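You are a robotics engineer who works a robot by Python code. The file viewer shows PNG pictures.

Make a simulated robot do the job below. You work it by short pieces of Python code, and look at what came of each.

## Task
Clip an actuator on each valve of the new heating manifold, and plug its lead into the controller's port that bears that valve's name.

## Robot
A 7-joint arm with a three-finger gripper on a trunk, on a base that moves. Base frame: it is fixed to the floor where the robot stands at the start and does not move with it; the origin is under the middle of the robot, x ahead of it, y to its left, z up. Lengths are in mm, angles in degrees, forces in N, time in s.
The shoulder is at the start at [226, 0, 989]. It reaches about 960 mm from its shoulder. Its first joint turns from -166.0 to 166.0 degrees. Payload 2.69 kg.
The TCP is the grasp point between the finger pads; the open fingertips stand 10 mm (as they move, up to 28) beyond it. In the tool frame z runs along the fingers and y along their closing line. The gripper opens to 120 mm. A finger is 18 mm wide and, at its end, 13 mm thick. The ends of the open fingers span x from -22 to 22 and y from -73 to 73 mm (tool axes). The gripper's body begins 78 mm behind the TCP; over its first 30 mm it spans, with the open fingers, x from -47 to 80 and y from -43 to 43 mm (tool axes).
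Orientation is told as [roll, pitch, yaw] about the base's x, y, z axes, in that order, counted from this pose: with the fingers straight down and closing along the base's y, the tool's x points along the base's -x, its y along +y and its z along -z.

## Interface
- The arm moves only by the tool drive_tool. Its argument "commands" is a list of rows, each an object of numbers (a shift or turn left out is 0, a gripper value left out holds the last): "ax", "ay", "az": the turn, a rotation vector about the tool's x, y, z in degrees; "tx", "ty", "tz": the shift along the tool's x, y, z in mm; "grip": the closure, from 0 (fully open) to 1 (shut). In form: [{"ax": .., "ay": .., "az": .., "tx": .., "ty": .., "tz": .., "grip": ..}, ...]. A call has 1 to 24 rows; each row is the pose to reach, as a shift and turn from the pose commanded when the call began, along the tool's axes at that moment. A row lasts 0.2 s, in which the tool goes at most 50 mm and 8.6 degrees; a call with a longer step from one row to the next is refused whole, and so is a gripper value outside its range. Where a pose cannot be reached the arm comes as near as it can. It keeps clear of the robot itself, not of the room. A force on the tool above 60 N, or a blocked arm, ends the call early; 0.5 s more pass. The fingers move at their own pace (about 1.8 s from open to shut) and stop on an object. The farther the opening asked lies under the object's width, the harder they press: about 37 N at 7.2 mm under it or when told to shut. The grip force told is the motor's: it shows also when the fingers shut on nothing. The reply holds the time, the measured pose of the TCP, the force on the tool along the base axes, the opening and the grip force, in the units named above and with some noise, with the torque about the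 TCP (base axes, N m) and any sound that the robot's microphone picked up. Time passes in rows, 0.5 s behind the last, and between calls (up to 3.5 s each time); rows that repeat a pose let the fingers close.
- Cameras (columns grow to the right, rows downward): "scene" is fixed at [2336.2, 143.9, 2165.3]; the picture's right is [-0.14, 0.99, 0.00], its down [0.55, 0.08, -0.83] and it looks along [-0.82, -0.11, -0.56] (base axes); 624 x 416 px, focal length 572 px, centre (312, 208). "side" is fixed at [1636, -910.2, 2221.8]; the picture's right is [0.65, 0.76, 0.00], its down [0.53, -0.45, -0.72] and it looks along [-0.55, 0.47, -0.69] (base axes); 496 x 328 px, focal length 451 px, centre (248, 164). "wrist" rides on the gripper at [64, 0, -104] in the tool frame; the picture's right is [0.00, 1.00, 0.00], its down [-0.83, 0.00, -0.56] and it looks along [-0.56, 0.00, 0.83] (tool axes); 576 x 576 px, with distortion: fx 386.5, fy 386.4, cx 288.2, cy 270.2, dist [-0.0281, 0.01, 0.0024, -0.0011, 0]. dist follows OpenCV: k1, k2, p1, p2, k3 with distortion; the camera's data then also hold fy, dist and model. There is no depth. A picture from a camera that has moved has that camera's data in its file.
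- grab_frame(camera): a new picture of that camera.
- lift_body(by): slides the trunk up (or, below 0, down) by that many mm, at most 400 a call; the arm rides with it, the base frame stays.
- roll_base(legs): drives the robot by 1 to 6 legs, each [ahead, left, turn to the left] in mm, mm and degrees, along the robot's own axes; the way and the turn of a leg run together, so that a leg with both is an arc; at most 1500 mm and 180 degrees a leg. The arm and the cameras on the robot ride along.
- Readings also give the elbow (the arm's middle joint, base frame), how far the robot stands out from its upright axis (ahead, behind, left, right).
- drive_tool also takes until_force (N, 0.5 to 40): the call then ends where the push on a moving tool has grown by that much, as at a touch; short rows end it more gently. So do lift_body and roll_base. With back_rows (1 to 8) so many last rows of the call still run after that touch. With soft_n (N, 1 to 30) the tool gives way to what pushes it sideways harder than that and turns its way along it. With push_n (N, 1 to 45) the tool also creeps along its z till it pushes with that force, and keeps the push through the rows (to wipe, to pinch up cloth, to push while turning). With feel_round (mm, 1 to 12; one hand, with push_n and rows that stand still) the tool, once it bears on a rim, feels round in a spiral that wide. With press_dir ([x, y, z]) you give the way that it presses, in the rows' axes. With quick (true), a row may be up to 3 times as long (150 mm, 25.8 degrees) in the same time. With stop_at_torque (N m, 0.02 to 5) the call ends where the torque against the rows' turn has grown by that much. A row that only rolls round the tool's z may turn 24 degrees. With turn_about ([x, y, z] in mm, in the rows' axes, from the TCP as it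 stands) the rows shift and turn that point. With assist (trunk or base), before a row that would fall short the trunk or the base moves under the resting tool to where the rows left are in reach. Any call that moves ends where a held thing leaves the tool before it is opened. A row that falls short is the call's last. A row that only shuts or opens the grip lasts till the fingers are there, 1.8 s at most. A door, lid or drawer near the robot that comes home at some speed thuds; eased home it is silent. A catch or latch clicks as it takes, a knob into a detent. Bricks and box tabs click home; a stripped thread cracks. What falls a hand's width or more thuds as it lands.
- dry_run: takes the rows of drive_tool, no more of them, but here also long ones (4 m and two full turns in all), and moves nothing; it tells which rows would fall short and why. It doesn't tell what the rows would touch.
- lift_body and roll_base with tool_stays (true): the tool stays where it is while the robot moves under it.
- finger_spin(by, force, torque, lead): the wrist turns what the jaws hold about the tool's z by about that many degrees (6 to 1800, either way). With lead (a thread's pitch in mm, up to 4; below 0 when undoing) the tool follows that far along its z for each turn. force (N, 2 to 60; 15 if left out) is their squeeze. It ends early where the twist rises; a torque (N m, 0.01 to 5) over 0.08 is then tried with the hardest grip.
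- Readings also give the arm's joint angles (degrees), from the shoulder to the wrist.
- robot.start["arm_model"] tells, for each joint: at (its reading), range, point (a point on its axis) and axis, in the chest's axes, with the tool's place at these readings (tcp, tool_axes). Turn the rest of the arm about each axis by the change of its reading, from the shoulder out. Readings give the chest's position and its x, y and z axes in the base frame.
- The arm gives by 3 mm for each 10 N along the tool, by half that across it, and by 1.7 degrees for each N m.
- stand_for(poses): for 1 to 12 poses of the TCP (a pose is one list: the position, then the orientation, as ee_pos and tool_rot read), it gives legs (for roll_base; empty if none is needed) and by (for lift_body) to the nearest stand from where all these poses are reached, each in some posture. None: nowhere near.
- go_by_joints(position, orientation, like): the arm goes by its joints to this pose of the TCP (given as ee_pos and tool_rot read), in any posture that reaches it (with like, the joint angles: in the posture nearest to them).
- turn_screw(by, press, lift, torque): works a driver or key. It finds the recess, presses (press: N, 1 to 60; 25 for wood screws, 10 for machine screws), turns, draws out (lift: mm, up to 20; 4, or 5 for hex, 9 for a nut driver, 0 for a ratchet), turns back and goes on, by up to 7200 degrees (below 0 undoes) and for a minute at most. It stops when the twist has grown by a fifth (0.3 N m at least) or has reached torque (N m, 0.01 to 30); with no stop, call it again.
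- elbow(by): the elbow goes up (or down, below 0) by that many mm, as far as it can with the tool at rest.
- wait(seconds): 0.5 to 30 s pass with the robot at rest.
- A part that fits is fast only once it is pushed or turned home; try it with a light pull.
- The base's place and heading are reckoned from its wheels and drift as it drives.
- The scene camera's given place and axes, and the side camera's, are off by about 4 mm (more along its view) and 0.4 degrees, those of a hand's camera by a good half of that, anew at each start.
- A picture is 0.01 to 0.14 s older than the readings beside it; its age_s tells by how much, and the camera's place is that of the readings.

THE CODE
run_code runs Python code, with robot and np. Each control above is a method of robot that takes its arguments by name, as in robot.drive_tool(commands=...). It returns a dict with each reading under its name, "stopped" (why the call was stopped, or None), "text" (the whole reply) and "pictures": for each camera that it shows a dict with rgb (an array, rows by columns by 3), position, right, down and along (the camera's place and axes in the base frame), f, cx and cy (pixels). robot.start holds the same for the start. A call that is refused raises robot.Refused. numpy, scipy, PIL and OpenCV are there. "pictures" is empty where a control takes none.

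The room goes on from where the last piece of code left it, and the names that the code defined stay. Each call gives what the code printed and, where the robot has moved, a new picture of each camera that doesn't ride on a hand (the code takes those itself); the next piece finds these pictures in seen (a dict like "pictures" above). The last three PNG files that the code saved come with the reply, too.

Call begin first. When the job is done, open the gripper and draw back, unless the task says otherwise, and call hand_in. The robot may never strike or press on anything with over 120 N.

Request:
begin()

```text
The code runs in /workdir/runs/start0.
time_s: 0.0
ee_pos: [421.0, -246.8, 998.2]
tool_rot: [0.0, 0.0, -0.1]
ft_force: [-0.2, -0.5, 0.3]
moment: [0.0, 0.01, 0.03]
gripper_width: 120.0
finger_force: 0.1
joint angles: [113.2, 99.2, -51.7, 124.0, 121.5, -114.7, 21.1]
elbow: [114.0, -334.5, 1067.8]
trunk travel left (down, up): [-566.0, 47.0]
robot x, y, heading: [-1.9, -0.7, -0.1]
stands out: [470.0, 306.0, 306.0, 407.0]
chest position: [126.1, -0.6, 988.3]
chest axes: [[1.0, 0.0, 0.0], [0.0, 1.0, 0.0], [0.0, 0.0, 1.0]]
at 0 s; pictures: scene, side
```

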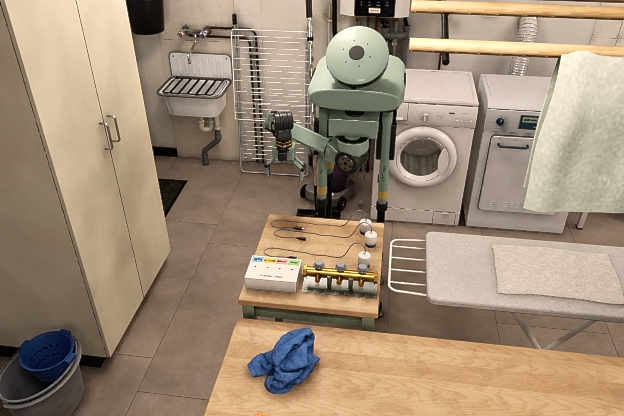

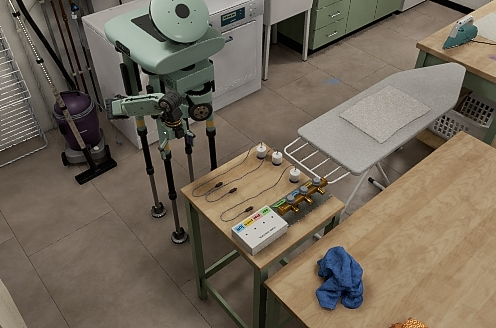

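```python
import numpy as np, cv2
from PIL import Image
print(robot.start.keys())
print(robot.start['arm_model'])
for k,v in robot.start['pictures'].items(): print(k,{a:b for a,b in v.items() if a!='rgb'})
def save(name,im,s=1,box=None):
    if box: im=im[box[1]:box[3],box[0]:box[2]]
    if s!=1: im=cv2.resize(im,None,fx=s,fy=s,interpolation=cv2.INTER_CUBIC)
    Image.fromarray(im).save(name+'.png')
P=robot.start['pictures']
save('a',P['scene']['rgb'],6,(230,195,400,325))
save('b',P['side']['rgb'],6,(175,130,350,275))
r=robot.grab_frame(camera='wrist'); print(r.keys()); print(r['text'])
w=r['pictures']['wrist']; print({a:b for a,b in w.items() if a!='rgb'})
save('c',w['rgb'],1.5)
```

```text
dict_keys(['stopped', 'text', 'time_s', 'ee_pos', 'tool_rot', 'ft_force', 'moment', 'gripper_width', 'finger_force', 'joint angles', 'elbow', 'trunk travel left (down, up)', 'robot x, y, heading', 'stands out', 'chest position', 'chest axes', 'pictures', 'arm_model'])
{'at': [113.16, 99.21, -51.74, 123.99, 121.47, -114.68, 21.08], 'range': [[-164.0, 164.0], [-66.0, 124.0], [-147.0, 147.0], [2.0, 147.0], [-164.0, 164.0], [-115.0, 115.0], [-172.0, 172.0]], 'point': [[100.0, 0.0, 100.0], [100.0, 0.0, 0.0], [58.1, -98.0, 17.3], [-12.9, -334.4, 79.2], [88.4, -327.6, 144.0], [296.0, -247.6, 246.2], [296.0, -247.6, 176.2]], 'axis': [[0.0, 0.0, -1.0], [-0.9194, 0.3933, 0.0], [-0.3882, -0.9076, 0.16], [-0.52, 0.359, 0.7751], [0.8479, 0.3268, 0.4174], [0.3597, -0.9331, -0.0001], [-0.0002, 0.0, -1.0]], 'slides': [False, False, False, False, False, False, False], 'tcp': [295.9, -247.6, 10.8], 'tool_axes': [[-1.0, -0.0001, 0.0002], [-0.0001, 1.0, 0.0], [-0.0002, 0.0, -1.0]]}
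scene {'position': array([2336.2,  143.9, 2165.3]), 'right': array([-0.137 ,  0.9906,  0.    ]), 'down': array([ 0.5532,  0.0765, -0.8296]), 'along': array([-0.8217, -0.1137, -0.5584]), 'f': 571.5, 'cx': 312.0, 'cy': 208.0, 'age_s': 0.023}
wrist {'position': array([ 360.2, -247. , 1104.3]), 'right': array([-0.0045,  1.    , -0.0011]), 'down': array([0.8314, 0.0044, 0.5555]), 'along': array([ 0.5555,  0.0015, -0.8315]), 'f': 386.5, 'cx': 288.2, 'cy': 270.2, 'fy': 386.4, 'dist': array([-0.0281,  0.01  ,  0.0024, -0.0011,  0.    ]), 'model': 'radial', 'age_s': 0.045}
side {'position': array([1636. , -910.2, 2221.8]), 'right': array([0.6491, 0.7607, 0.    ]), 'down': array([ 0.5284, -0.4509, -0.7194]), 'along': array([-0.5472,  0.467 , -0.6946]), 'f': 450.6, 'cx': 248.0, 'cy': 164.0, 'age_s': 0.035}
dict_keys(['stopped', 'text', 'taken', 'pictures'])
taken
{'position': array([ 360.2, -247. , 1104.3]), 'right': array([-0.0045,  1.    , -0.0011]), 'down': array([0.8314, 0.0044, 0.5555]), 'along': array([ 0.5555,  0.0015, -0.8315]), 'f': 386.5, 'cx': 288.2, 'cy': 270.2, 'fy': 386.4, 'dist': array([-0.0281,  0.01  ,  0.0024, -0.0011,  0.    ]), 'model': 'radial', 'age_s': 0.045}
at 0 s; pictures: a.png, b.png, c.png
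```

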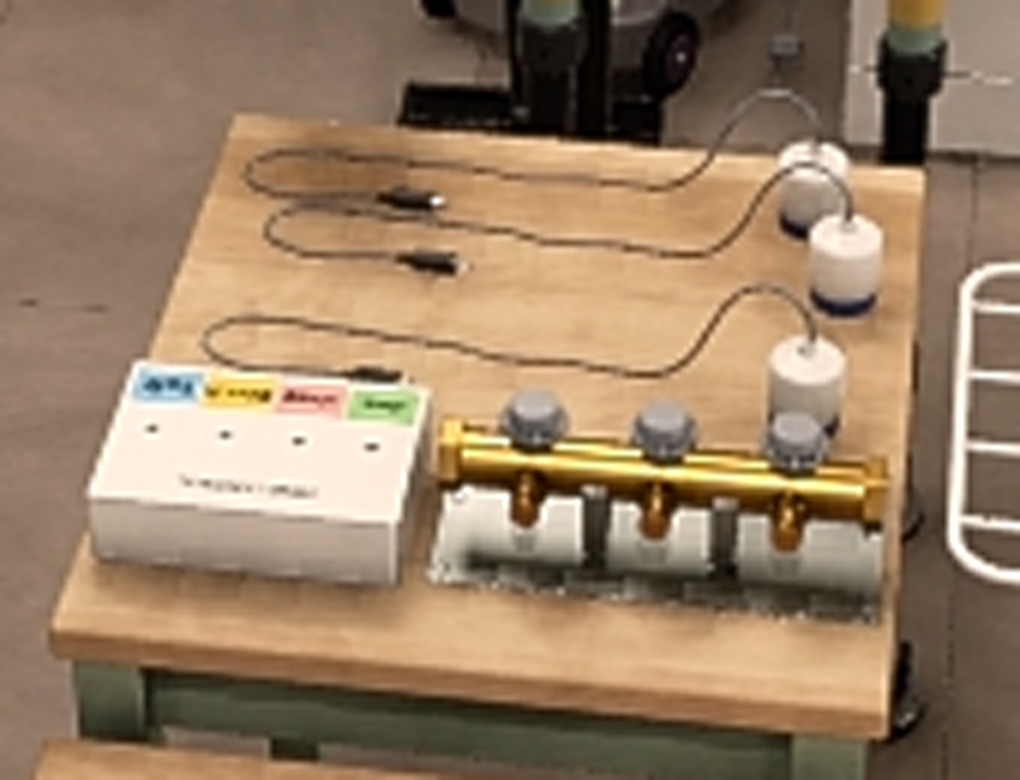

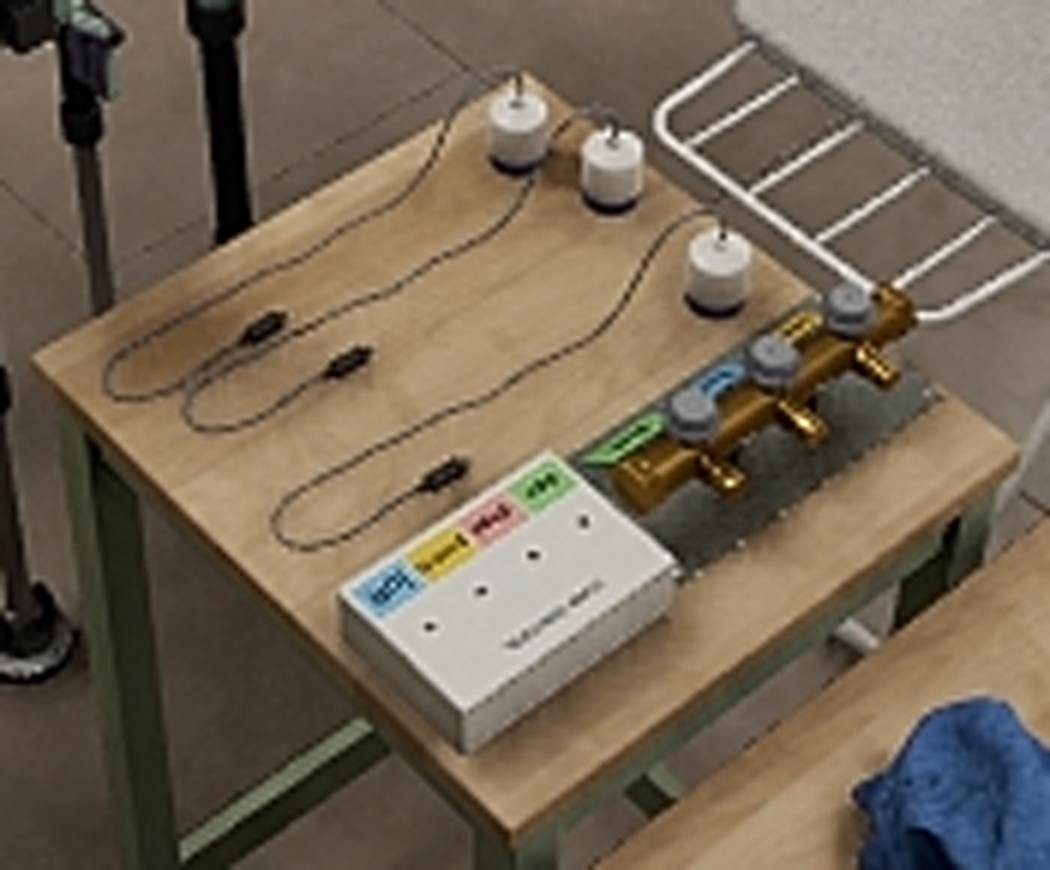

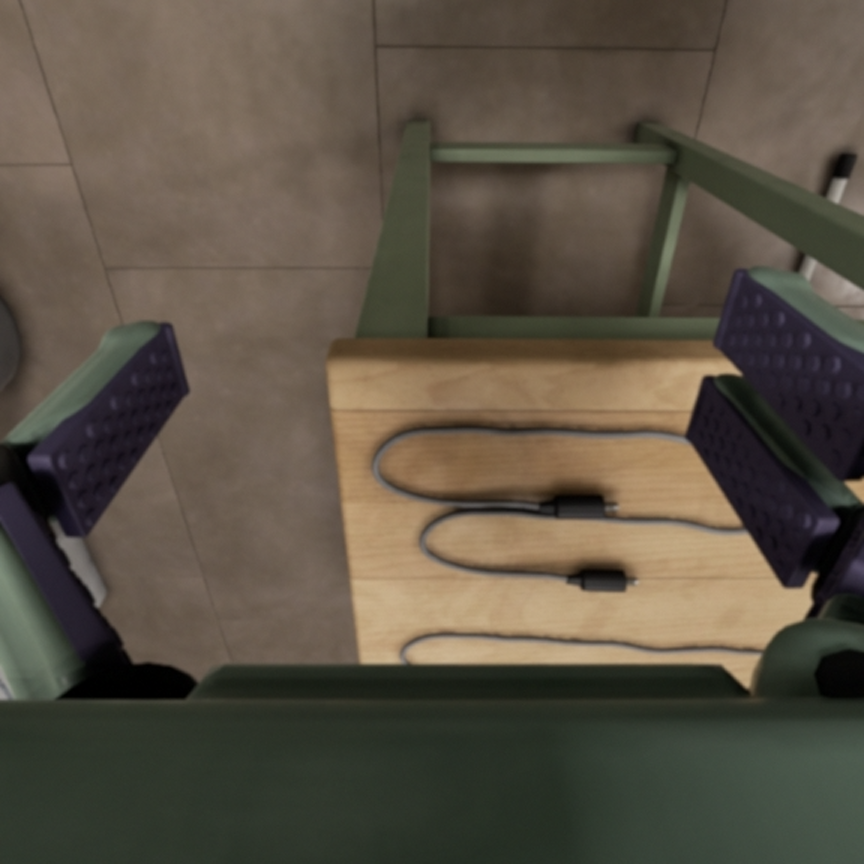

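```python
from scipy.spatial.transform import Rotation as Rot
np.set_printoptions(precision=2,suppress=True,linewidth=150)
R0=np.diag([-1.,1,-1])
def rpy2R(rpy): return Rot.from_euler('xyz',rpy,degrees=True).as_matrix()@R0
def R2rpy(R): return Rot.from_matrix(R@R0.T).as_euler('xyz',degrees=True)
def ray(c,u,v):
    if 'dist' in c:
        K=np.array([[c['f'],0,c['cx']],[0,c['fy'],c['cy']],[0,0,1]])
        x,y=cv2.undistortPoints(np.array([[[u,v]]],float),K,np.array(c['dist']))[0,0]
    else: x,y=(u-c['cx'])/c['f'],(v-c['cy'])/c['f']
    d=c['along']+x*c['right']+y*c['down']
    return np.array(c['position'],float),d/np.linalg.norm(d)
def proj(c,p):
    q=np.array(p,float)-c['position']; q=np.array([q@c['right'],q@c['down'],q@c['along']])
    if 'dist' in c:
        K=np.array([[c['f'],0,c['cx']],[0,c['fy'],c['cy']],[0,0,1]])
        return cv2.projectPoints(q[None],np.zeros(3),np.zeros(3),K,np.array(c['dist']))[0][0,0]
    return np.array([c['cx']+c['f']*q[0]/q[2],c['cy']+c['f']*q[1]/q[2]])
def tri(obs):
    A=np.zeros((3,3));b=np.zeros(3);rs=[]
    for c,u,v in obs:
        o,d=ray(c,u,v);M=np.eye(3)-np.outer(d,d);A+=M;b+=M@o;rs.append((o,M))
    p=np.linalg.solve(A,b)
    return p,np.array([np.linalg.norm(M@(p-o)) for o,M in rs])
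def onz(c,u,v,z):
    o,d=ray(c,u,v);return o+d*(z-o[2])/d[2]
sc,sd=P['scene'],P['side']
A=lambda u,v:(sc,230+u/6-.5,195+v/6-.5)
B=lambda u,v:(sd,175+u/6-.5,130+v/6-.5)
for n,a,b in [('corner near right',(236,116),(33,356)),('far right',(50,630),(512,838)),('far left',(888,708),(1020,457)),('near left',(924,170),(525,72)),
 ('port1',(152,429),(430,627)),('port4',(372,446),(584,521)),('v1',(535,408),(692,405)),('v2',(664,418),(773,350)),('v3',(797,428),(848,298)),
 ('a1',(815,155),(518,103)),('a2',(848,228),(613,143)),('a3',(808,351),(721,245)),('p1',(410,198),(265,327)),('p2',(432,263),(348,360)),('p3',(375,376),(445,473))]:
    print(n,*tri([A(*a),B(*b)]))
print(tri([(w,578/1.5,506/1.5),A(410,198),B(265,327)]))
print(tri([(w,603/1.5,580/1.5),A(432,263),B(348,360)]))
```

```text
corner near right [ 476.74 -293.31  849.54] [6.85 6.85]
far right [ 981.2  -296.8   847.56] [7.04 7.04]
far left [975.93 165.25 841.8 ] [9.35 9.35]
near left [471.76 168.73 845.9 ] [7.12 7.12]
port1 [ 864.48 -260.96  901.15] [5.46 5.46]
port4 [ 864.19 -133.67  902.1 ] [6.15 6.15]
v1 [862.09 -40.15 939.9 ] [4.99 4.99]
v2 [862.77  32.28 941.33] [5.05 5.05]
v3 [860.1  105.79 939.45] [5.79 5.79]
a1 [540.97  98.47 900.44] [6.33 6.33]
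a2 [616.79 123.1  899.8 ] [7.02 7.02]
a3 [744.29 106.32 902.02] [6.47 6.47]
p1 [ 567.58 -159.74  859.89] [6.65 6.65]
p2 [ 628.93 -135.2   857.23] [5.19 5.19]
p3 [ 750.81 -151.68  860.59] [5.99 5.99]
(array([ 579.11, -163.39,  870.48]), array([4.06, 9.63, 6.76]))
(array([ 641.08, -139.1 ,  869.12]), array([4.08, 8.7 , 6.17]))
at 0 s; pictures: none, as the robot has not moved
```

```python
last={'r':robot.start}
def upd(r):
    if 'ee_pos' in r: last['r']=r
    return r
def pose():
    r=last['r']; return np.array(r['ee_pos'],float),rpy2R(r['tool_rot'])
def brief(r):
    print('t',r['time_s'],'pos',r['ee_pos'],'rot',r['tool_rot'],'F',r['ft_force'],'M',r['moment'],'w',r['gripper_width'],'ff',r['finger_force'],'stop',r['stopped'])
    ex=[l for l in r['text'].split('\n') if not any(l.startswith(k) for k in ['time_s','ee_pos','tool_rot','ft_force','moment','gripper_width','finger_force','joint angles','elbow','trunk travel','robot x','stands out','chest'])]
    if ex: print('   ',' | '.join(ex))
def mkrows(p,R,step=30,astep=6,frm=None,nmin=1):
    p0,Rr=frm if frm is not None else pose()
    t=Rr.T@(np.array(p,float)-p0); a=Rot.from_matrix(Rr.T@R).as_rotvec(degrees=True)
    n=max(nmin,int(np.ceil(max(np.linalg.norm(t)/step,np.linalg.norm(a)/astep))))
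    return [dict(zip(['tx','ty','tz','ax','ay','az'],map(float,np.r_[t,a]*(i+1)/n))) for i in range(n)]
def move(p=None,R=None,grip=None,step=30,astep=6,quiet=False,hold=0,**kw):
    p0,Rr=pose()
    if p is None: p=p0
    if R is None: R=Rr
    while True:
        rows=mkrows(p,R,step,astep)
        more=len(rows)+hold>24
        if more: rows=rows[:20]
        else: rows=rows+[dict(rows[-1]) for _ in range(hold)]
        if grip is not None:
            for q in rows:q['grip']=grip
        r=upd(robot.drive_tool(commands=rows,**kw))
        if r['stopped'] or not more: break
    if not quiet or r['stopped']: brief(r)
    return r
def dry(p,R):
    rows=mkrows(p,R,60,12)
    r=robot.dry_run(commands=rows); print(r['text']); return r
shots={}
def snap(name,s=1.5,box=None,cam='wrist'):
    c=robot.grab_frame(camera=cam)['pictures'][cam]
    c=dict(c); c['tcp'],c['R']=pose()
    shots[name]=c
    if s: save(name,c['rgb'],s,box)
    return c
RD=rpy2R([0,0,0])
r=move([500,-100,1080],RD); print(r['text']); print(r['pictures'].keys())
snap('s1')
r=move([640,-100,1080],RD); print(r['joint angles'],r['elbow'])
snap('s2')
```

```text
t 1.9 pos [501.2, -100.9, 1080.6] rot [-0.1, 0.0, -0.2] F [0.0, 0.5, 0.4] M [0.0, 0.02, -0.03] w 120.0 ff 0.0 stop None
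    joints allow a turn about the tool's z of: [0.0, -220.0]
time_s: 1.9
ee_pos: [501.2, -100.9, 1080.6]
tool_rot: [-0.1, 0.0, -0.2]
ft_force: [0.0, 0.5, 0.4]
moment: [0.0, 0.02, -0.03]
gripper_width: 120.0
finger_force: 0.0
joint angles: [86.2, 111.8, -45.8, 116.5, 133.0, -114.5, 49.0]
elbow: [270.7, -322.9, 1144.0]
joints allow a turn about the tool's z of: [0.0, -220.0]
trunk travel left (down, up): [-566.0, 47.0]
robot x, y, heading: [-1.9, -0.7, -0.1]
stands out: [552.0, 306.0, 306.0, 397.0]
chest position: [126.0, -0.6, 988.2]
chest axes: [[1.0, 0.0, 0.0001], [0.0, 1.0, 0.0001], [-0.0001, -0.0001, 1.0]]
dict_keys([])
t 3.4 pos [640.2, -98.0, 1081.6] rot [0.1, 0.2, 0.2] F [-0.4, -0.4, 0.4] M [-0.01, 0.03, 0.01] w 120.0 ff 0.0 stop None
    joints allow a turn about the tool's z of: [30.0, -210.0]
[68.0, 115.1, -61.3, 95.3, 120.5, -113.4, 40.1] [374.7, -281.9, 1158.1]
at 3 s; pictures: scene, side, s1.png, s2.png
```

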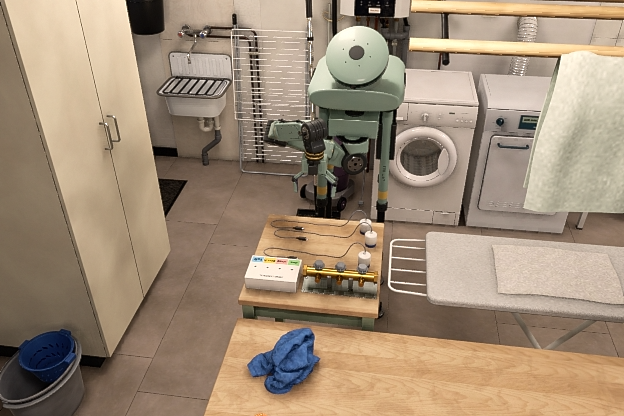

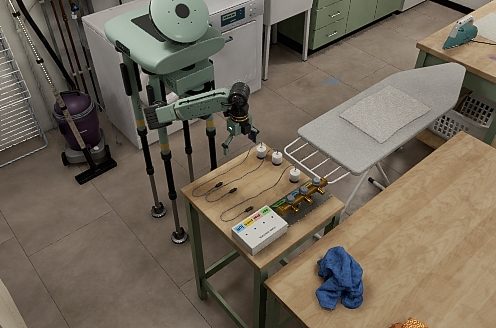

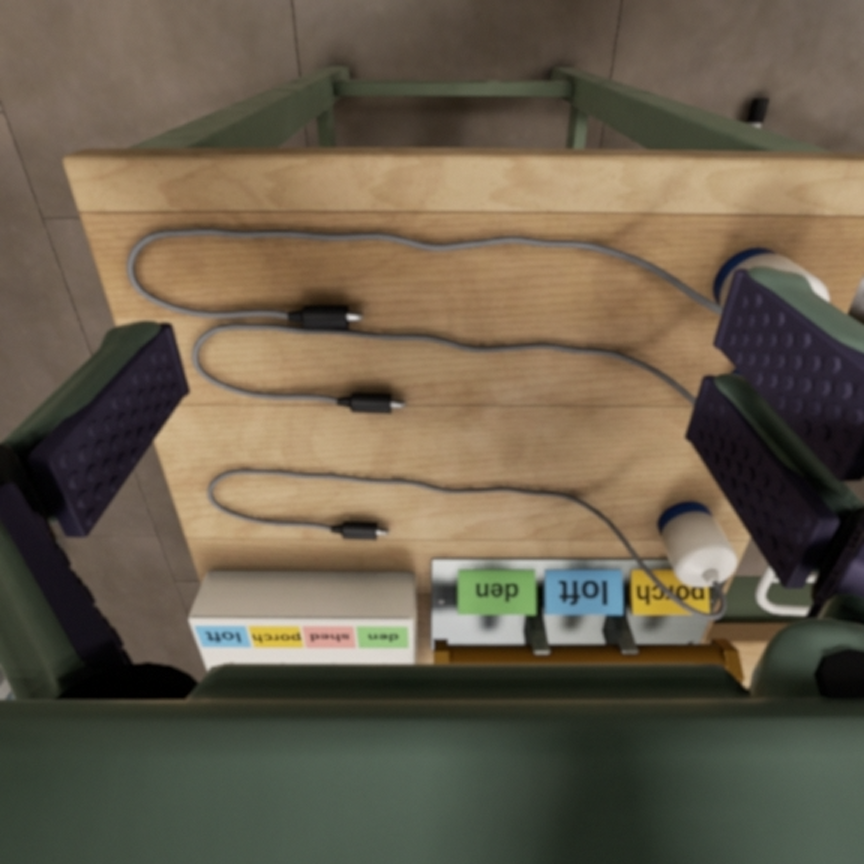

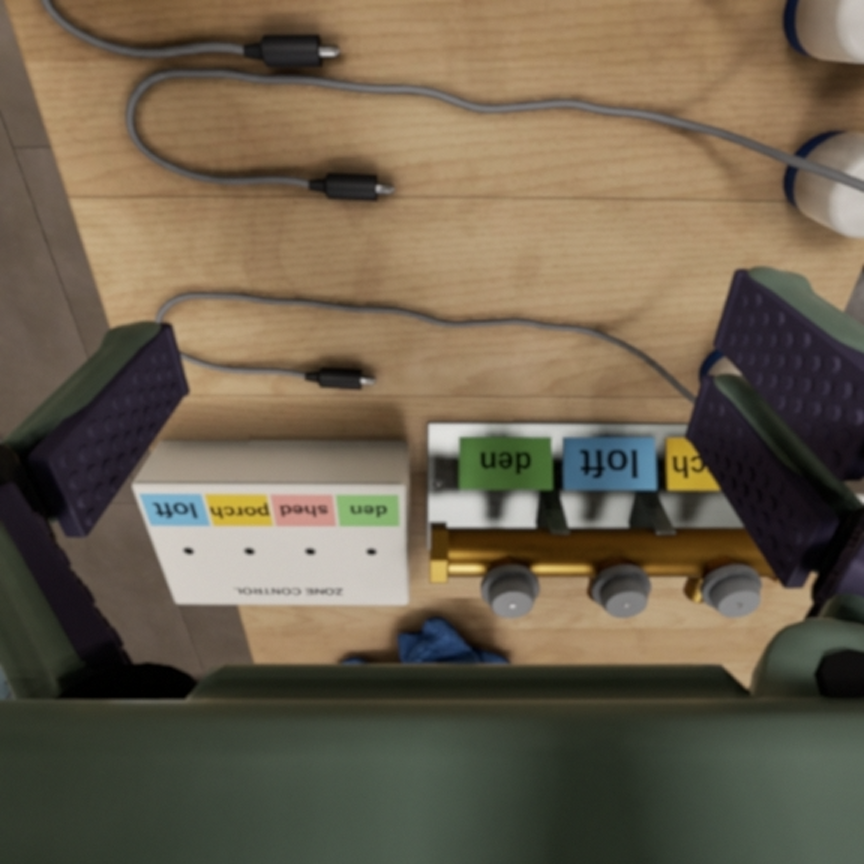

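```python
r=move([780,-190,1010],RD); print(r['joint angles'],r['elbow'])
snap('s3')
r=move([780,30,1030],RD); print(r['joint angles'],r['elbow'])
snap('s4')
r=move([620,90,1060],RD); print(r['joint angles'],r['elbow'])
snap('s5')
```

```text
t 5.3 pos [780.1, -191.8, 1008.9] rot [0.1, 0.0, -0.1] F [0.4, 0.1, -0.1] M [0.0, -0.02, 0.01] w 120.0 ff 0.1 stop None
    joints allow a turn about the tool's z of: [160.0, -190.0]
[54.7, 109.1, -75.8, 66.9, 103.0, -110.0, 16.9] [447.8, -256.7, 1114.2]
t 7.3 pos [779.7, 30.9, 1030.5] rot [-0.3, -0.1, 0.0] F [0.0, -0.1, -0.5] M [0.01, -0.01, -0.01] w 120.0 ff 0.1 stop None
    joints allow a turn about the tool's z of: [130.0, -210.0]
[37.3, 113.4, -76.4, 73.7, 109.4, -108.6, 42.5] [508.1, -173.8, 1139.2]
t 9.0 pos [618.6, 89.6, 1058.1] rot [0.0, -0.5, -0.1] F [0.0, 0.8, 0.0] M [-0.01, 0.02, -0.01] w 120.0 ff 0.1 stop None
    joints allow a turn about the tool's z of: [110.0, -240.0]
[48.1, 117.8, -62.8, 102.9, 124.2, -106.8, 66.9] [458.8, -210.8, 1169.8]
at 9 s; pictures: scene, side, s3.png, s4.png, s5.png
```

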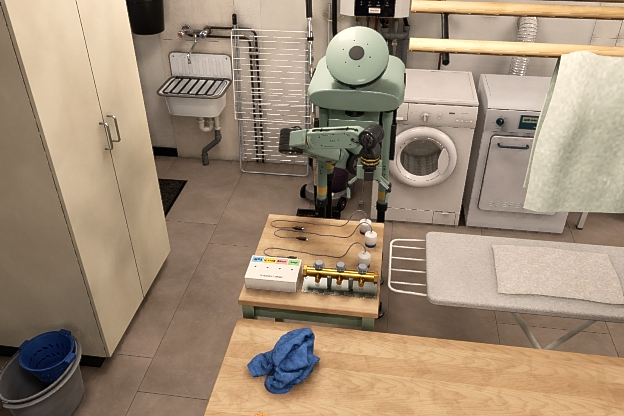

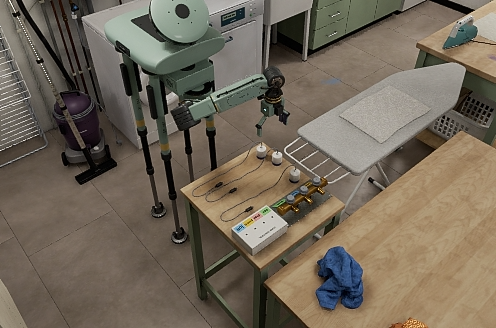

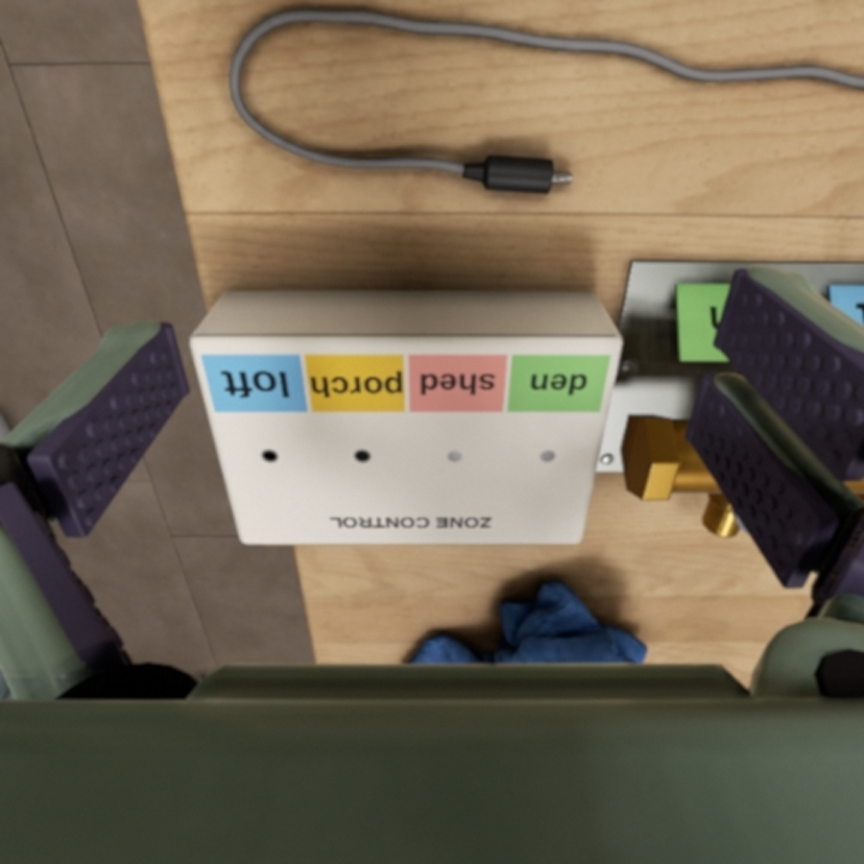

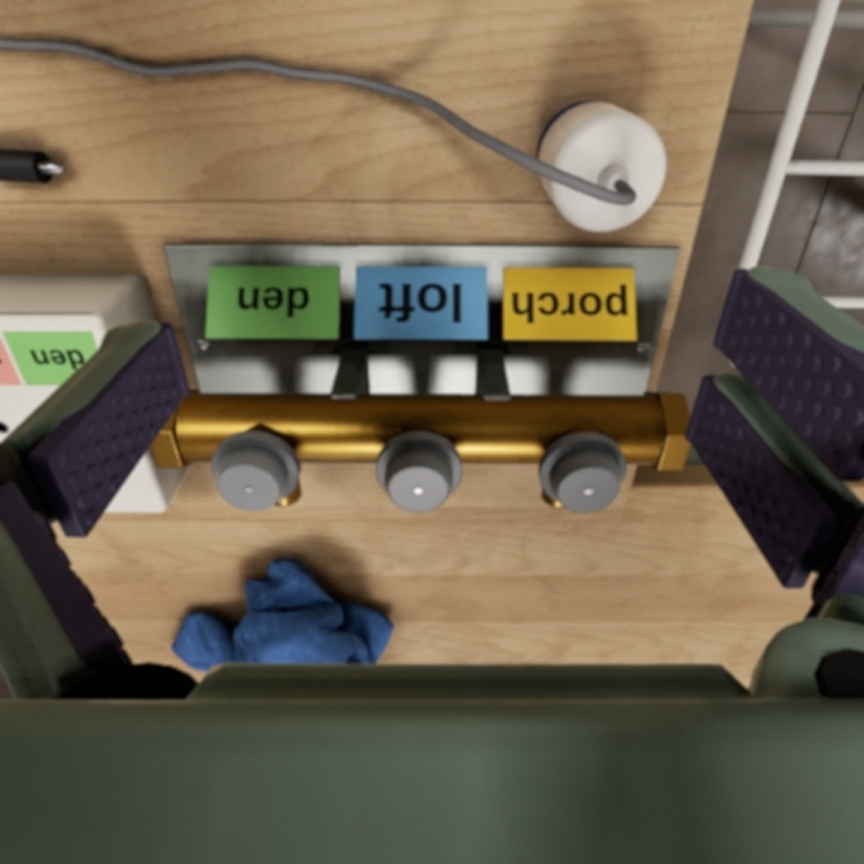

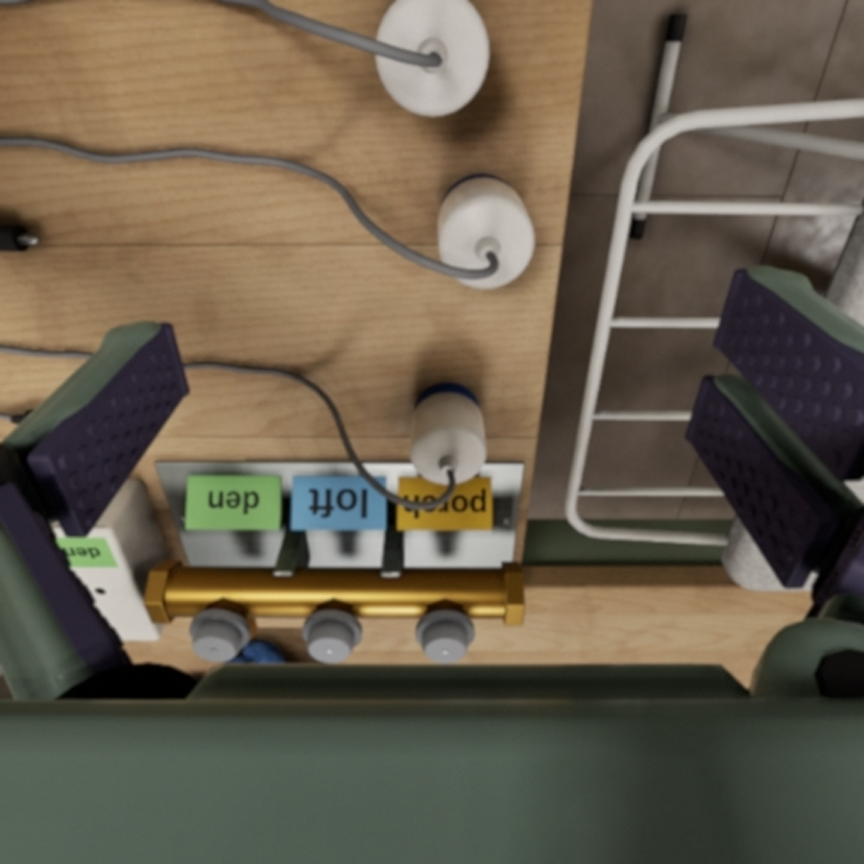

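```python
def W(n,u,v,s=1.5,o=(0,0)): return (shots[n],o[0]+(u+.5)/s-.5,o[1]+(v+.5)/s-.5)
L={'vden':[W('s2',512,606),W('s4',249,490),W('s5',215,650)],
'vloft':[W('s2',625,606),W('s4',418,491),W('s5',329,651)],
'vporch':[W('s2',738,606),W('s4',588,492),W('s5',445,652)],
'ploft':[W('s2',188.5,551),W('s3',269.5,456)],
'pporch':[W('s2',249.5,551),W('s3',362.5,456)],
'pden':[W('s2',371.5,551.5),W('s3',547.5,456),W('s5',100,591)],
'tip3':[W('s1',386,532),W('s2',374,381),W('s3',572,178),W('s4',63,170)],
'tip2':[W('s1',403,404),W('s2',394,189),W('s5',38,241)],
'tip1':[W('s1',361,317),W('s2',339,52)],
'rear3':[W('s1',332,529),W('s2',306,376),W('s3',464,171)],
'rear2':[W('s1',338,401),W('s2',309,184)],
'rear1':[W('s1',289,317),W('s2',245,51)],
'plate corner':[W('s1',432,560),W('s2',428,423),W('s3',632,261),W('s4',164,244),W('s5',156,462)],
'a3 gland':[W('s1',712,575),W('s4',614,180),W('s5',448,464)],
'boxcorner':[W('s2',133,485),W('s3',190,338)],
}
for k,v in L.items(): print(k,*tri(v))
save('a',shots['s3']['rgb'],8,(290,85,400,145))
save('b',shots['s4']['rgb'],5,(120,250,330,360))
save('c',shots['s2']['rgb'],6,(140,10,290,150))
```

```text
vden [883.19 -45.86 951.85] [0.14 0.65 0.61]
vloft [883.16  25.49 951.84] [0.13 0.34 0.25]
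vporch [882.97  97.51 952.11] [0.14 0.36 0.22]
ploft [ 880.31 -262.49  910.76] [0.19 0.19]
pporch [ 881.25 -221.15  909.47] [0.17 0.17]
pden [ 882.09 -137.62  908.52] [0.1  0.38 0.28]
tip3 [ 770.96 -134.19  865.46] [1.51 0.51 1.3  0.72]
tip2 [ 652.73 -118.99  863.71] [1.08 0.93 1.39]
tip1 [ 588.9 -143.2  862.5] [0.4 0.4]
rear3 [ 768.53 -177.51  864.05] [0.35 0.51 0.24]
rear2 [ 650.29 -163.22  862.42] [0.41 0.41]
rear1 [ 588.59 -187.39  863.54] [0.14 0.14]
plate corner [807.83 -99.35 859.94] [0.27 0.35 0.27 0.69 0.91]
a3 gland [764.7   98.43 912.07] [1.42 0.8  0.69]
boxcorner [ 821.91 -285.02  909.78] [0.37 0.37]
at 9 s; pictures: a.png, b.png, c.png
```

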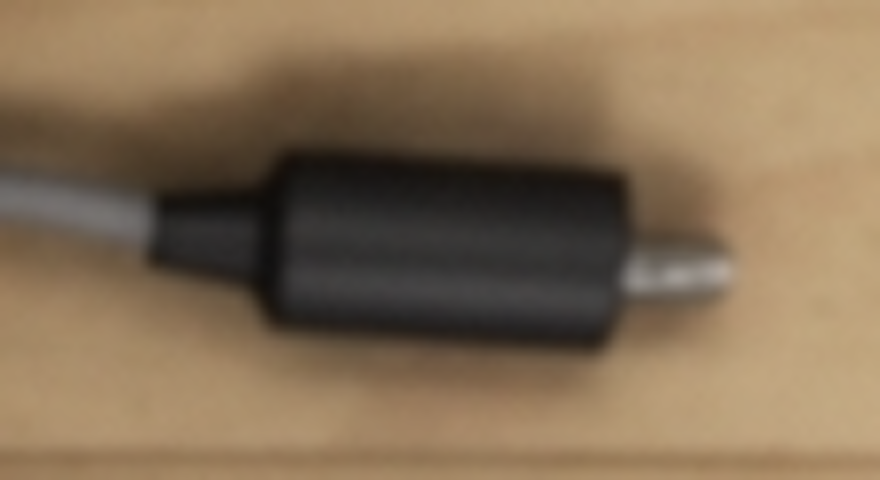

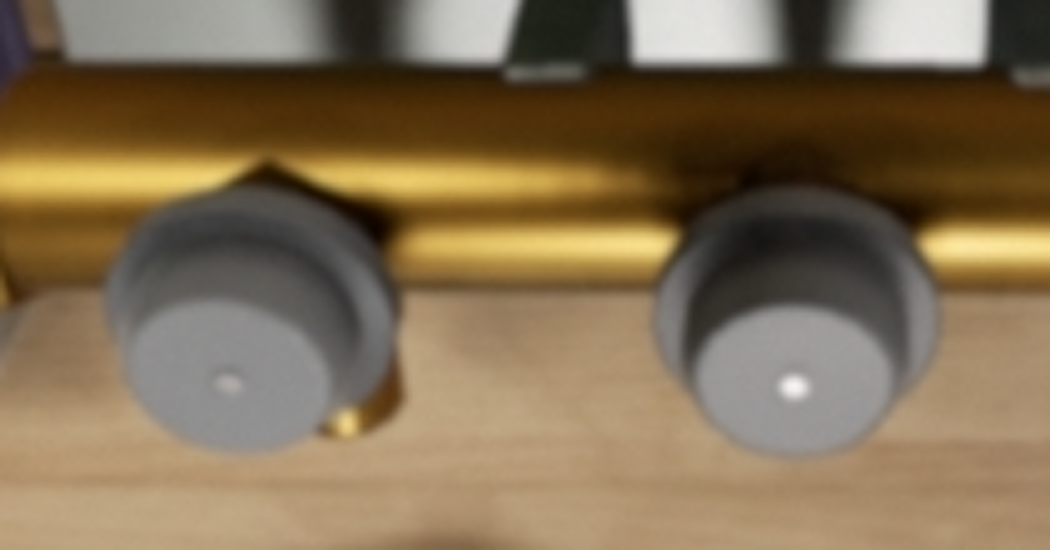

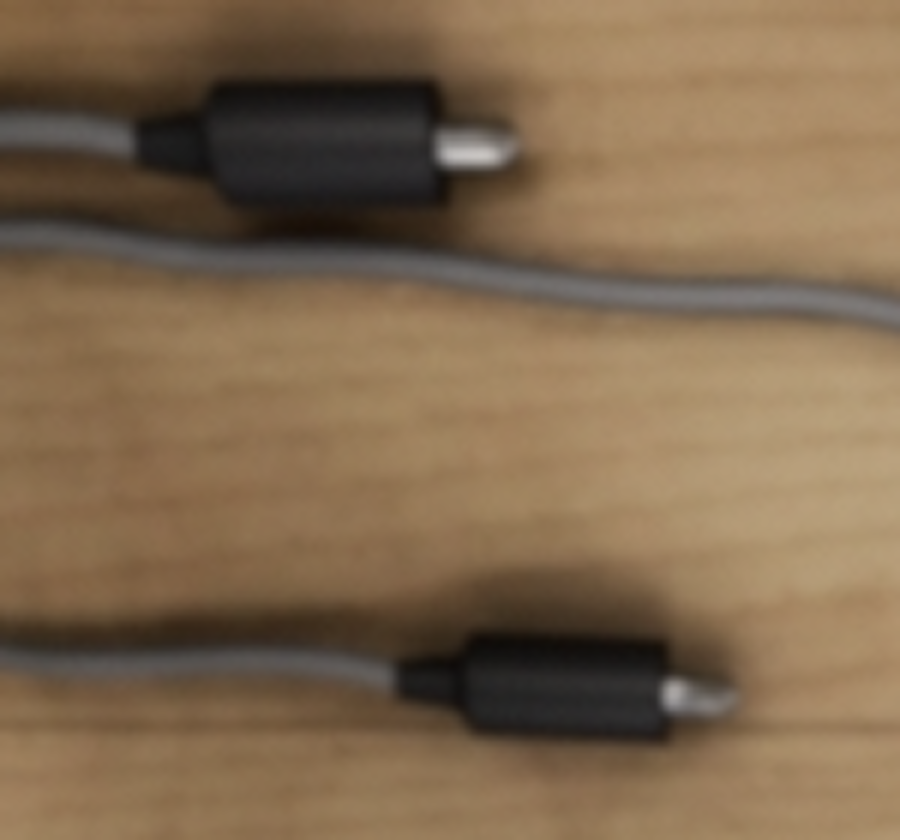

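```python
def grip(g,n=1):
    r=upd(robot.drive_tool(commands=[{'grip':float(g)}]*n)); brief(r); return r
grip(0.5,3); snap('g50')
grip(0.88,3); snap('g88')
grip(0.63,3); snap('g63')
```

```text
t 10.5 pos [618.3, 89.8, 1058.3] rot [0.4, -0.2, 0.3] F [-0.6, -0.3, 1.1] M [0.02, 0.0, 0.0] w 60.5 ff 0.0 stop None
    mean force: [-0.07, 0.12, 0.27] | joints allow a turn about the tool's z of: [110.0, -240.0]
t 11.9 pos [618.3, 89.8, 1058.3] rot [0.4, -0.2, 0.3] F [-0.5, 0.3, -0.4] M [0.0, 0.01, 0.02] w 14.0 ff 0.1 stop None
    mean force: [-0.03, -0.2, 0.0] | joints allow a turn about the tool's z of: [110.0, -240.0]
t 13.1 pos [618.3, 89.8, 1058.2] rot [0.4, -0.2, 0.3] F [0.2, -0.3, -0.7] M [-0.02, 0.02, 0.02] w 44.1 ff 0.0 stop None
    mean force: [-0.18, 0.26, -0.07] | joints allow a turn about the tool's z of: [110.0, -240.0]
at 13 s; pictures: scene, side, g50.png, g88.png, g63.png
```

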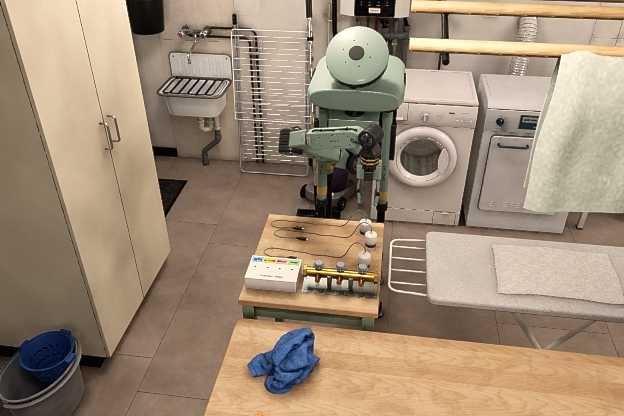

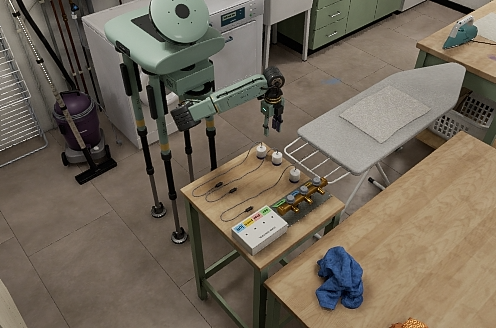

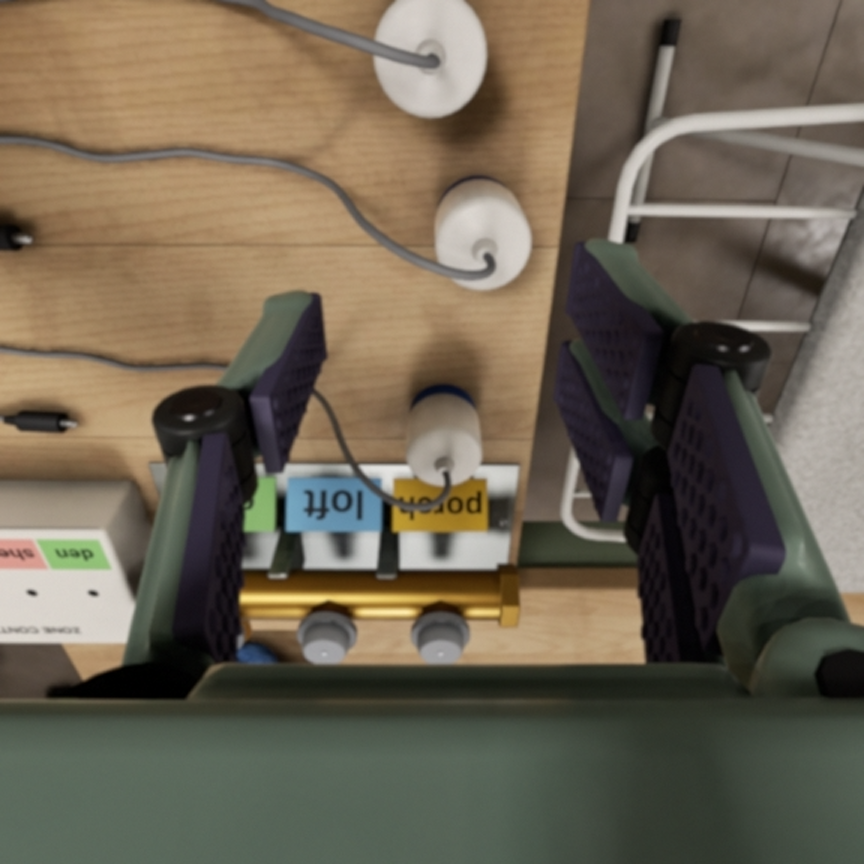

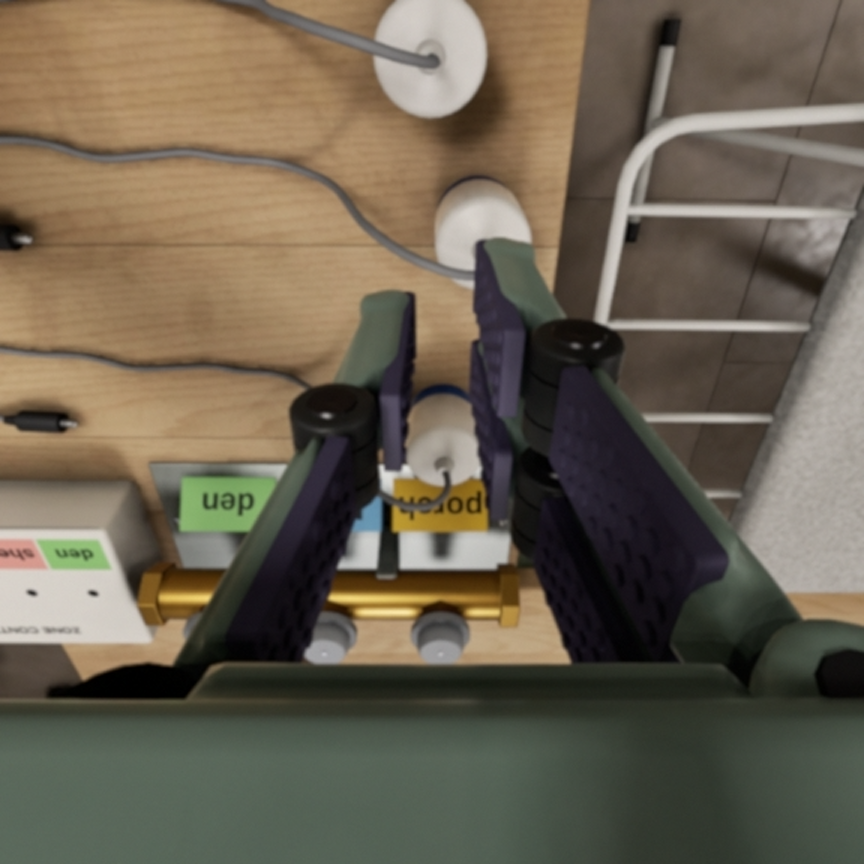

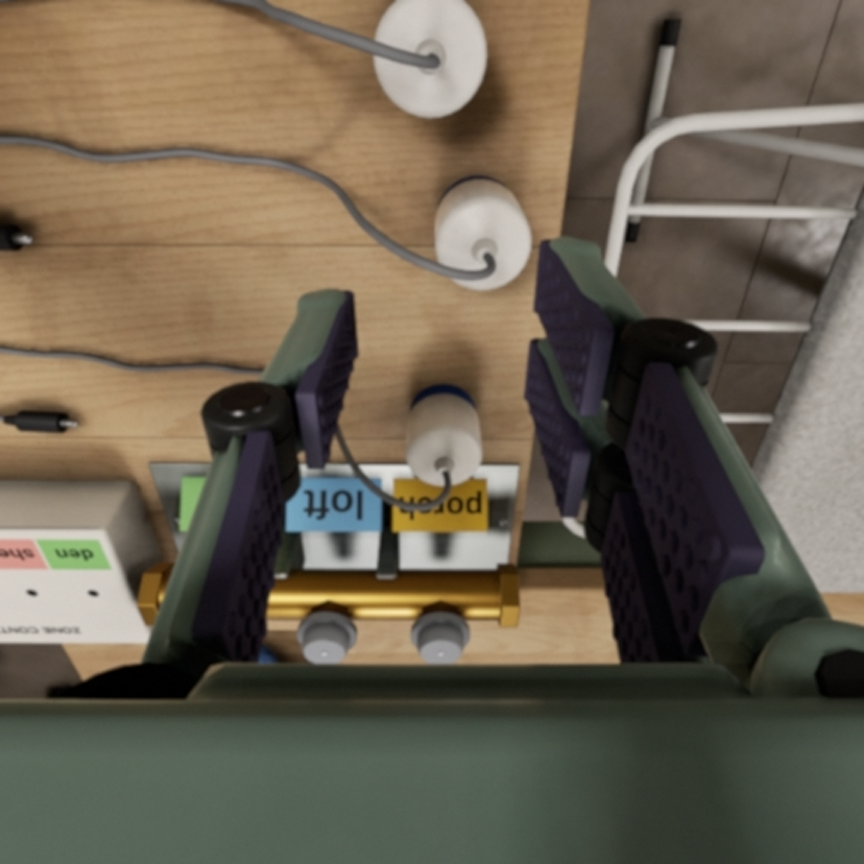

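```python
def camtool(c):
    R=c['R'];d=dict(c)
    d['position']=R.T@(c['position']-c['tcp'])
    for k in ['right','down','along']: d[k]=R.T@c[k]
    return d
for n in ['s1','s3','g50','g88']:
    d=camtool(shots[n]); print(n,d['position'],d['right']*100,d['down']*100,d['along']*100)
def onplane(c,u,v,ax,val):
    o,d=ray(c,u,v);return o+d*(val-o[ax])/d[ax]
def T(n,u,v,s=1.5,o=(0,0)):
    c,u,v=W(n,u,v,s,o); return camtool(c),u,v
for n,wd,ptsL,ptsR in [('s5',120,[(171,324),(188,390),(82,534),(49,456)],[(737,270),(714,343),(704,377),(687,435),(787,585)]),
   ('g50',60.5,[(320,294),(326,355),(279,472),(270,402)],[(578,244),(566,309),(563,343),(556,398),(604,519)]),
   ('g63',44.1,[(353,293),(357,353),(325,467),(318,398)],[(543,241),(534,307),(532,342),(526,397),(565,513)]),
   ('g88',14,[(414,294),(415,355),(400,469)],[(477,242),(475,308),(473,343),(472,398)])]:
    print(n,[onplane(*T(n,u,v),1,-wd/2).round(1) for u,v in ptsL]); print('   ',[onplane(*T(n,u,v),1,wd/2).round(1) for u,v in ptsR])
# actuators
for n,uv in [('a1',(432,54)),('a2',(487,249)),('a3',(448,464))]: print(n,onz(*W('s5',*uv),912))
print(onz(*W('s5',376,55),907),onz(*W('s5',490,55),907),onz(*W('s5',433,116),907))
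print(onz(*W('s4',546,178),907),onz(*W('s4',666,170),907),onz(*W('s4',606,232),907))
```

```text
s1 [  62.7    0.1 -105.3] [  0.82 100.    -0.06] [-83.27   0.65 -55.36] [-55.36   0.51  83.27]
s3 [  62.6     1.07 -104.5 ] [  0.58 100.     0.  ] [-83.14   0.49 -55.56] [-55.55   0.31  83.14]
g50 [  63.04   -0.34 -104.63] [  0.5  100.     0.18] [-83.07   0.51 -55.68] [-55.68   0.14  83.07]
g88 [  63.04   -0.34 -104.63] [  0.5  100.     0.17] [-83.07   0.51 -55.68] [-55.67   0.14  83.07]
s5 [array([  4.8, -60. ,  13.4]), array([-12.7, -60. ,  13.2]), array([-10.4, -60. , -36.4]), array([  6.1, -60. , -35.9])]
    [array([21.7, 60. ,  5. ]), array([ 5.1, 60. ,  5.3]), array([-3.3, 60. ,  5.2]), array([-19.2,  60. ,   4.9]), array([-17. ,  60. , -40.9])]
g50 [array([  1.8, -30.2,  39.9]), array([-16.2, -30.2,  39. ]), array([-11.2, -30.2, -17.5]), array([  3.8, -30.2, -15.4])]
    [array([24. , 30.2, 15. ]), array([ 8. , 30.2, 17.4]), array([ 0.2, 30.2, 15.8]), array([-14.6,  30.2,  14.8]), array([-10.4,  30.3, -30.8])]
g63 [array([  0.4, -22. ,  44. ]), array([-17.8, -22. ,  43. ]), array([-13.3, -22. , -13.5]), array([  2.6, -22. , -12.1])]
    [array([25.8, 22. , 11. ]), array([10.4, 22. , 13. ]), array([ 2.8, 22. , 10.9]), array([-11.8,  22. ,  10.8]), array([ -5.6,  22. , -34.3])]
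g88 [array([-20.5,  -7. ,  92.9]), array([-46.9,  -7. ,  94.9]), array([-16.6,  -7. , -10. ])]
    [array([ 32.5,   7. , -10.4]), array([ 21.7,   7. , -12.8]), array([ 14.6,   7. , -12.1]), array([  5.3,   7. , -16. ])]
a1 [566.75  88.29 912.  ]
a2 [641.7  112.92 912.  ]
a3 [765.45  98.   912.  ]
[567.41  66.91 907.  ] [567.15 110.42 907.  ] [588.64  88.74 907.  ]
[765.83  73.44 907.  ] [762.38 118.19 907.  ] [786.13  99.49 907.  ]
at 13 s; pictures: none, as the robot has not moved
```

```python
def Rxz(x,z):
    x=np.array(x,float);z=np.array(z,float);z/=np.linalg.norm(z);x=x-z*(x@z);x/=np.linalg.norm(x)
    return np.c_[x,np.cross(z,x),z]
RH=Rxz([0,0,1],[1,0,0]); print(R2rpy(RH))
RH10=Rxz([0,0,1],[np.cos(.1),0,-np.sin(.1)]); print(R2rpy(RH10))
poses=[[567,88,900,0,0,90],[567,88,1050,0,0,90],[883,97,1040,0,0,90],[883,-46,1040,0,0,90],[589,-170,885,0,0,90],[770,-160,885,0,0,90],
 [860,-262,933,*R2rpy(RH10)],[860,-138,933,*R2rpy(RH10)],[780,-138,1000,*R2rpy(RH10)]]
poses=[[float(a) for a in p] for p in poses]
print(robot.stand_for(poses=poses))
for p in poses: print(p,robot.stand_for(poses=[p])['text'])
```

```text
solution.py:74: UserWarning: Gimbal lock detected. Setting third angle to zero since it is not possible to uniquely determine all angles.
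[180.  90.   0.]
[  0.    84.27 180.  ]
{'stopped': None, 'text': 'legs: [[75.0, 0.0, 0.0]]\nby: 0.0', 'legs': [[75.0, 0.0, 0.0]], 'by': 0.0, 'pictures': {}}
[567.0, 88.0, 900.0, 0.0, 0.0, 90.0] legs: []
by: 0.0
[567.0, 88.0, 1050.0, 0.0, 0.0, 90.0] legs: []
by: 0.0
[883.0, 97.0, 1040.0, 0.0, 0.0, 90.0] legs: [[150.0, 75.0, 0.0]]
by: 0.0
[883.0, -46.0, 1040.0, 0.0, 0.0, 90.0] legs: [[150.0, 0.0, 0.0]]
by: 0.0
[589.0, -170.0, 885.0, 0.0, 0.0, 90.0] legs: []
by: 0.0
[770.0, -160.0, 885.0, 0.0, 0.0, 90.0] legs: []
by: 0.0
[860.0, -262.0, 933.0, 0.0, 84.27042204869176, 180.0] legs: []
by: 0.0
[860.0, -138.0, 933.0, 0.0, 84.27042204869176, 180.0] legs: []
by: 0.0
[780.0, -138.0, 1000.0, 0.0, 84.27042204869176, 180.0] legs: []
by: 0.0
at 13 s; pictures: scene, side
```

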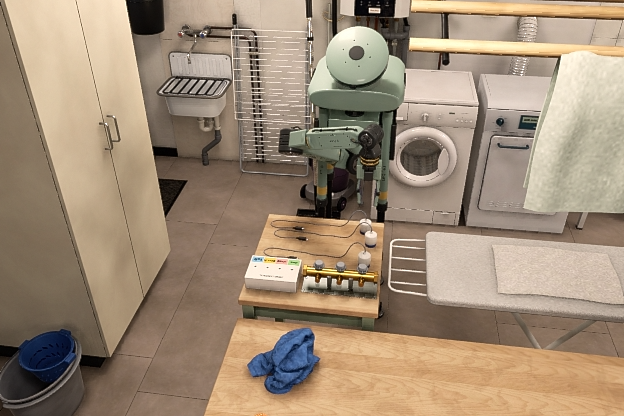

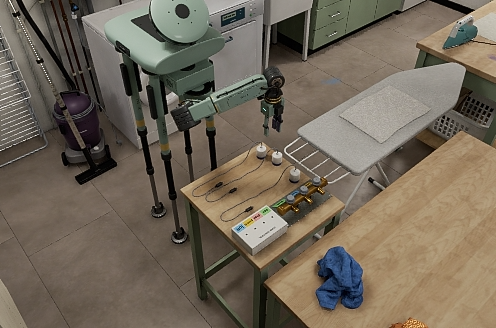

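```python
import warnings; warnings.filterwarnings('ignore')
r=upd(robot.lift_body(by=35)); brief(r)
r=upd(robot.roll_base(legs=[[75,0,0]])); print(r['text'])
grip(0.0,3)
r=move([800,-150,1030],RD); print(r['joint angles'],r['elbow'])
snap('c0')
for y in [-90,-45,45,90,135,180]:
    R=rpy2R([0,0,y]); p=np.array([870,-130,1030])+R[:,0]*70
    print(y,p); dry(p,R)
```

```text
t 14.2 pos [618.2, 89.5, 1093.3] rot [0.4, -0.2, 0.3] F [0.4, 0.8, 0.0] M [0.01, 0.05, 0.04] w 44.1 ff 0.1 stop None
time_s: 15.5
ee_pos: [691.7, 89.7, 1092.9]
tool_rot: [0.4, -0.2, 0.3]
ft_force: [0.0, -0.2, 0.2]
moment: [-0.02, 0.02, -0.01]
gripper_width: 44.1
finger_force: 0.0
joint angles: [48.2, 117.6, -62.6, 102.8, 124.4, -106.8, 66.4]
elbow: [530.8, -210.3, 1203.0]
trunk travel left (down, up): [-599.0, 14.0]
robot x, y, heading: [76.0, 1.6, -0.4]
stands out: [665.0, 306.0, 306.0, 306.0]
chest position: [200.4, 0.3, 1022.1]
chest axes: [[1.0, -0.0006, -0.0004], [0.0006, 1.0, 0.0], [0.0004, 0.0, 1.0]]
t 17.2 pos [691.9, 89.7, 1093.0] rot [0.4, -0.2, 0.3] F [-0.4, -0.2, 0.2] M [0.01, -0.02, -0.02] w 120.1 ff 0.1 stop None
    mean force: [-0.07, 0.04, -0.13] | joints allow a turn about the tool's z of: [110.0, -240.0]
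t 19.7 pos [802.4, -151.7, 1028.7] rot [-0.1, 0.1, -0.1] F [-0.1, 0.3, -0.2] M [0.02, 0.04, -0.03] w 120.1 ff 0.1 stop None
    joints allow a turn about the tool's z of: [150.0, -200.0]
[62.1, 107.7, -72.3, 85.3, 107.2, -108.4, 28.8] [485.9, -283.9, 1144.4]
-90 [ 870.  -60. 1030.]
every row is in reach
-45 [ 820.5  -80.5 1030. ]
every row is in reach
45 [ 820.5 -179.5 1030. ]
every row is in reach
90 [ 870. -200. 1030.]
every row is in reach
135 [ 919.5 -179.5 1030. ]
every row is in reach
180 [ 940. -130. 1030.]
would fall short: row 15 (row 15: joint 2, 7 at its end (1 is at the shoulder); short by 9.0 mm and 14.0 degrees; another posture of the arm reaches the last pose; with assist the robot looks for a place from which the rows are in reach)
at 20 s; pictures: scene, side, c0.png
```

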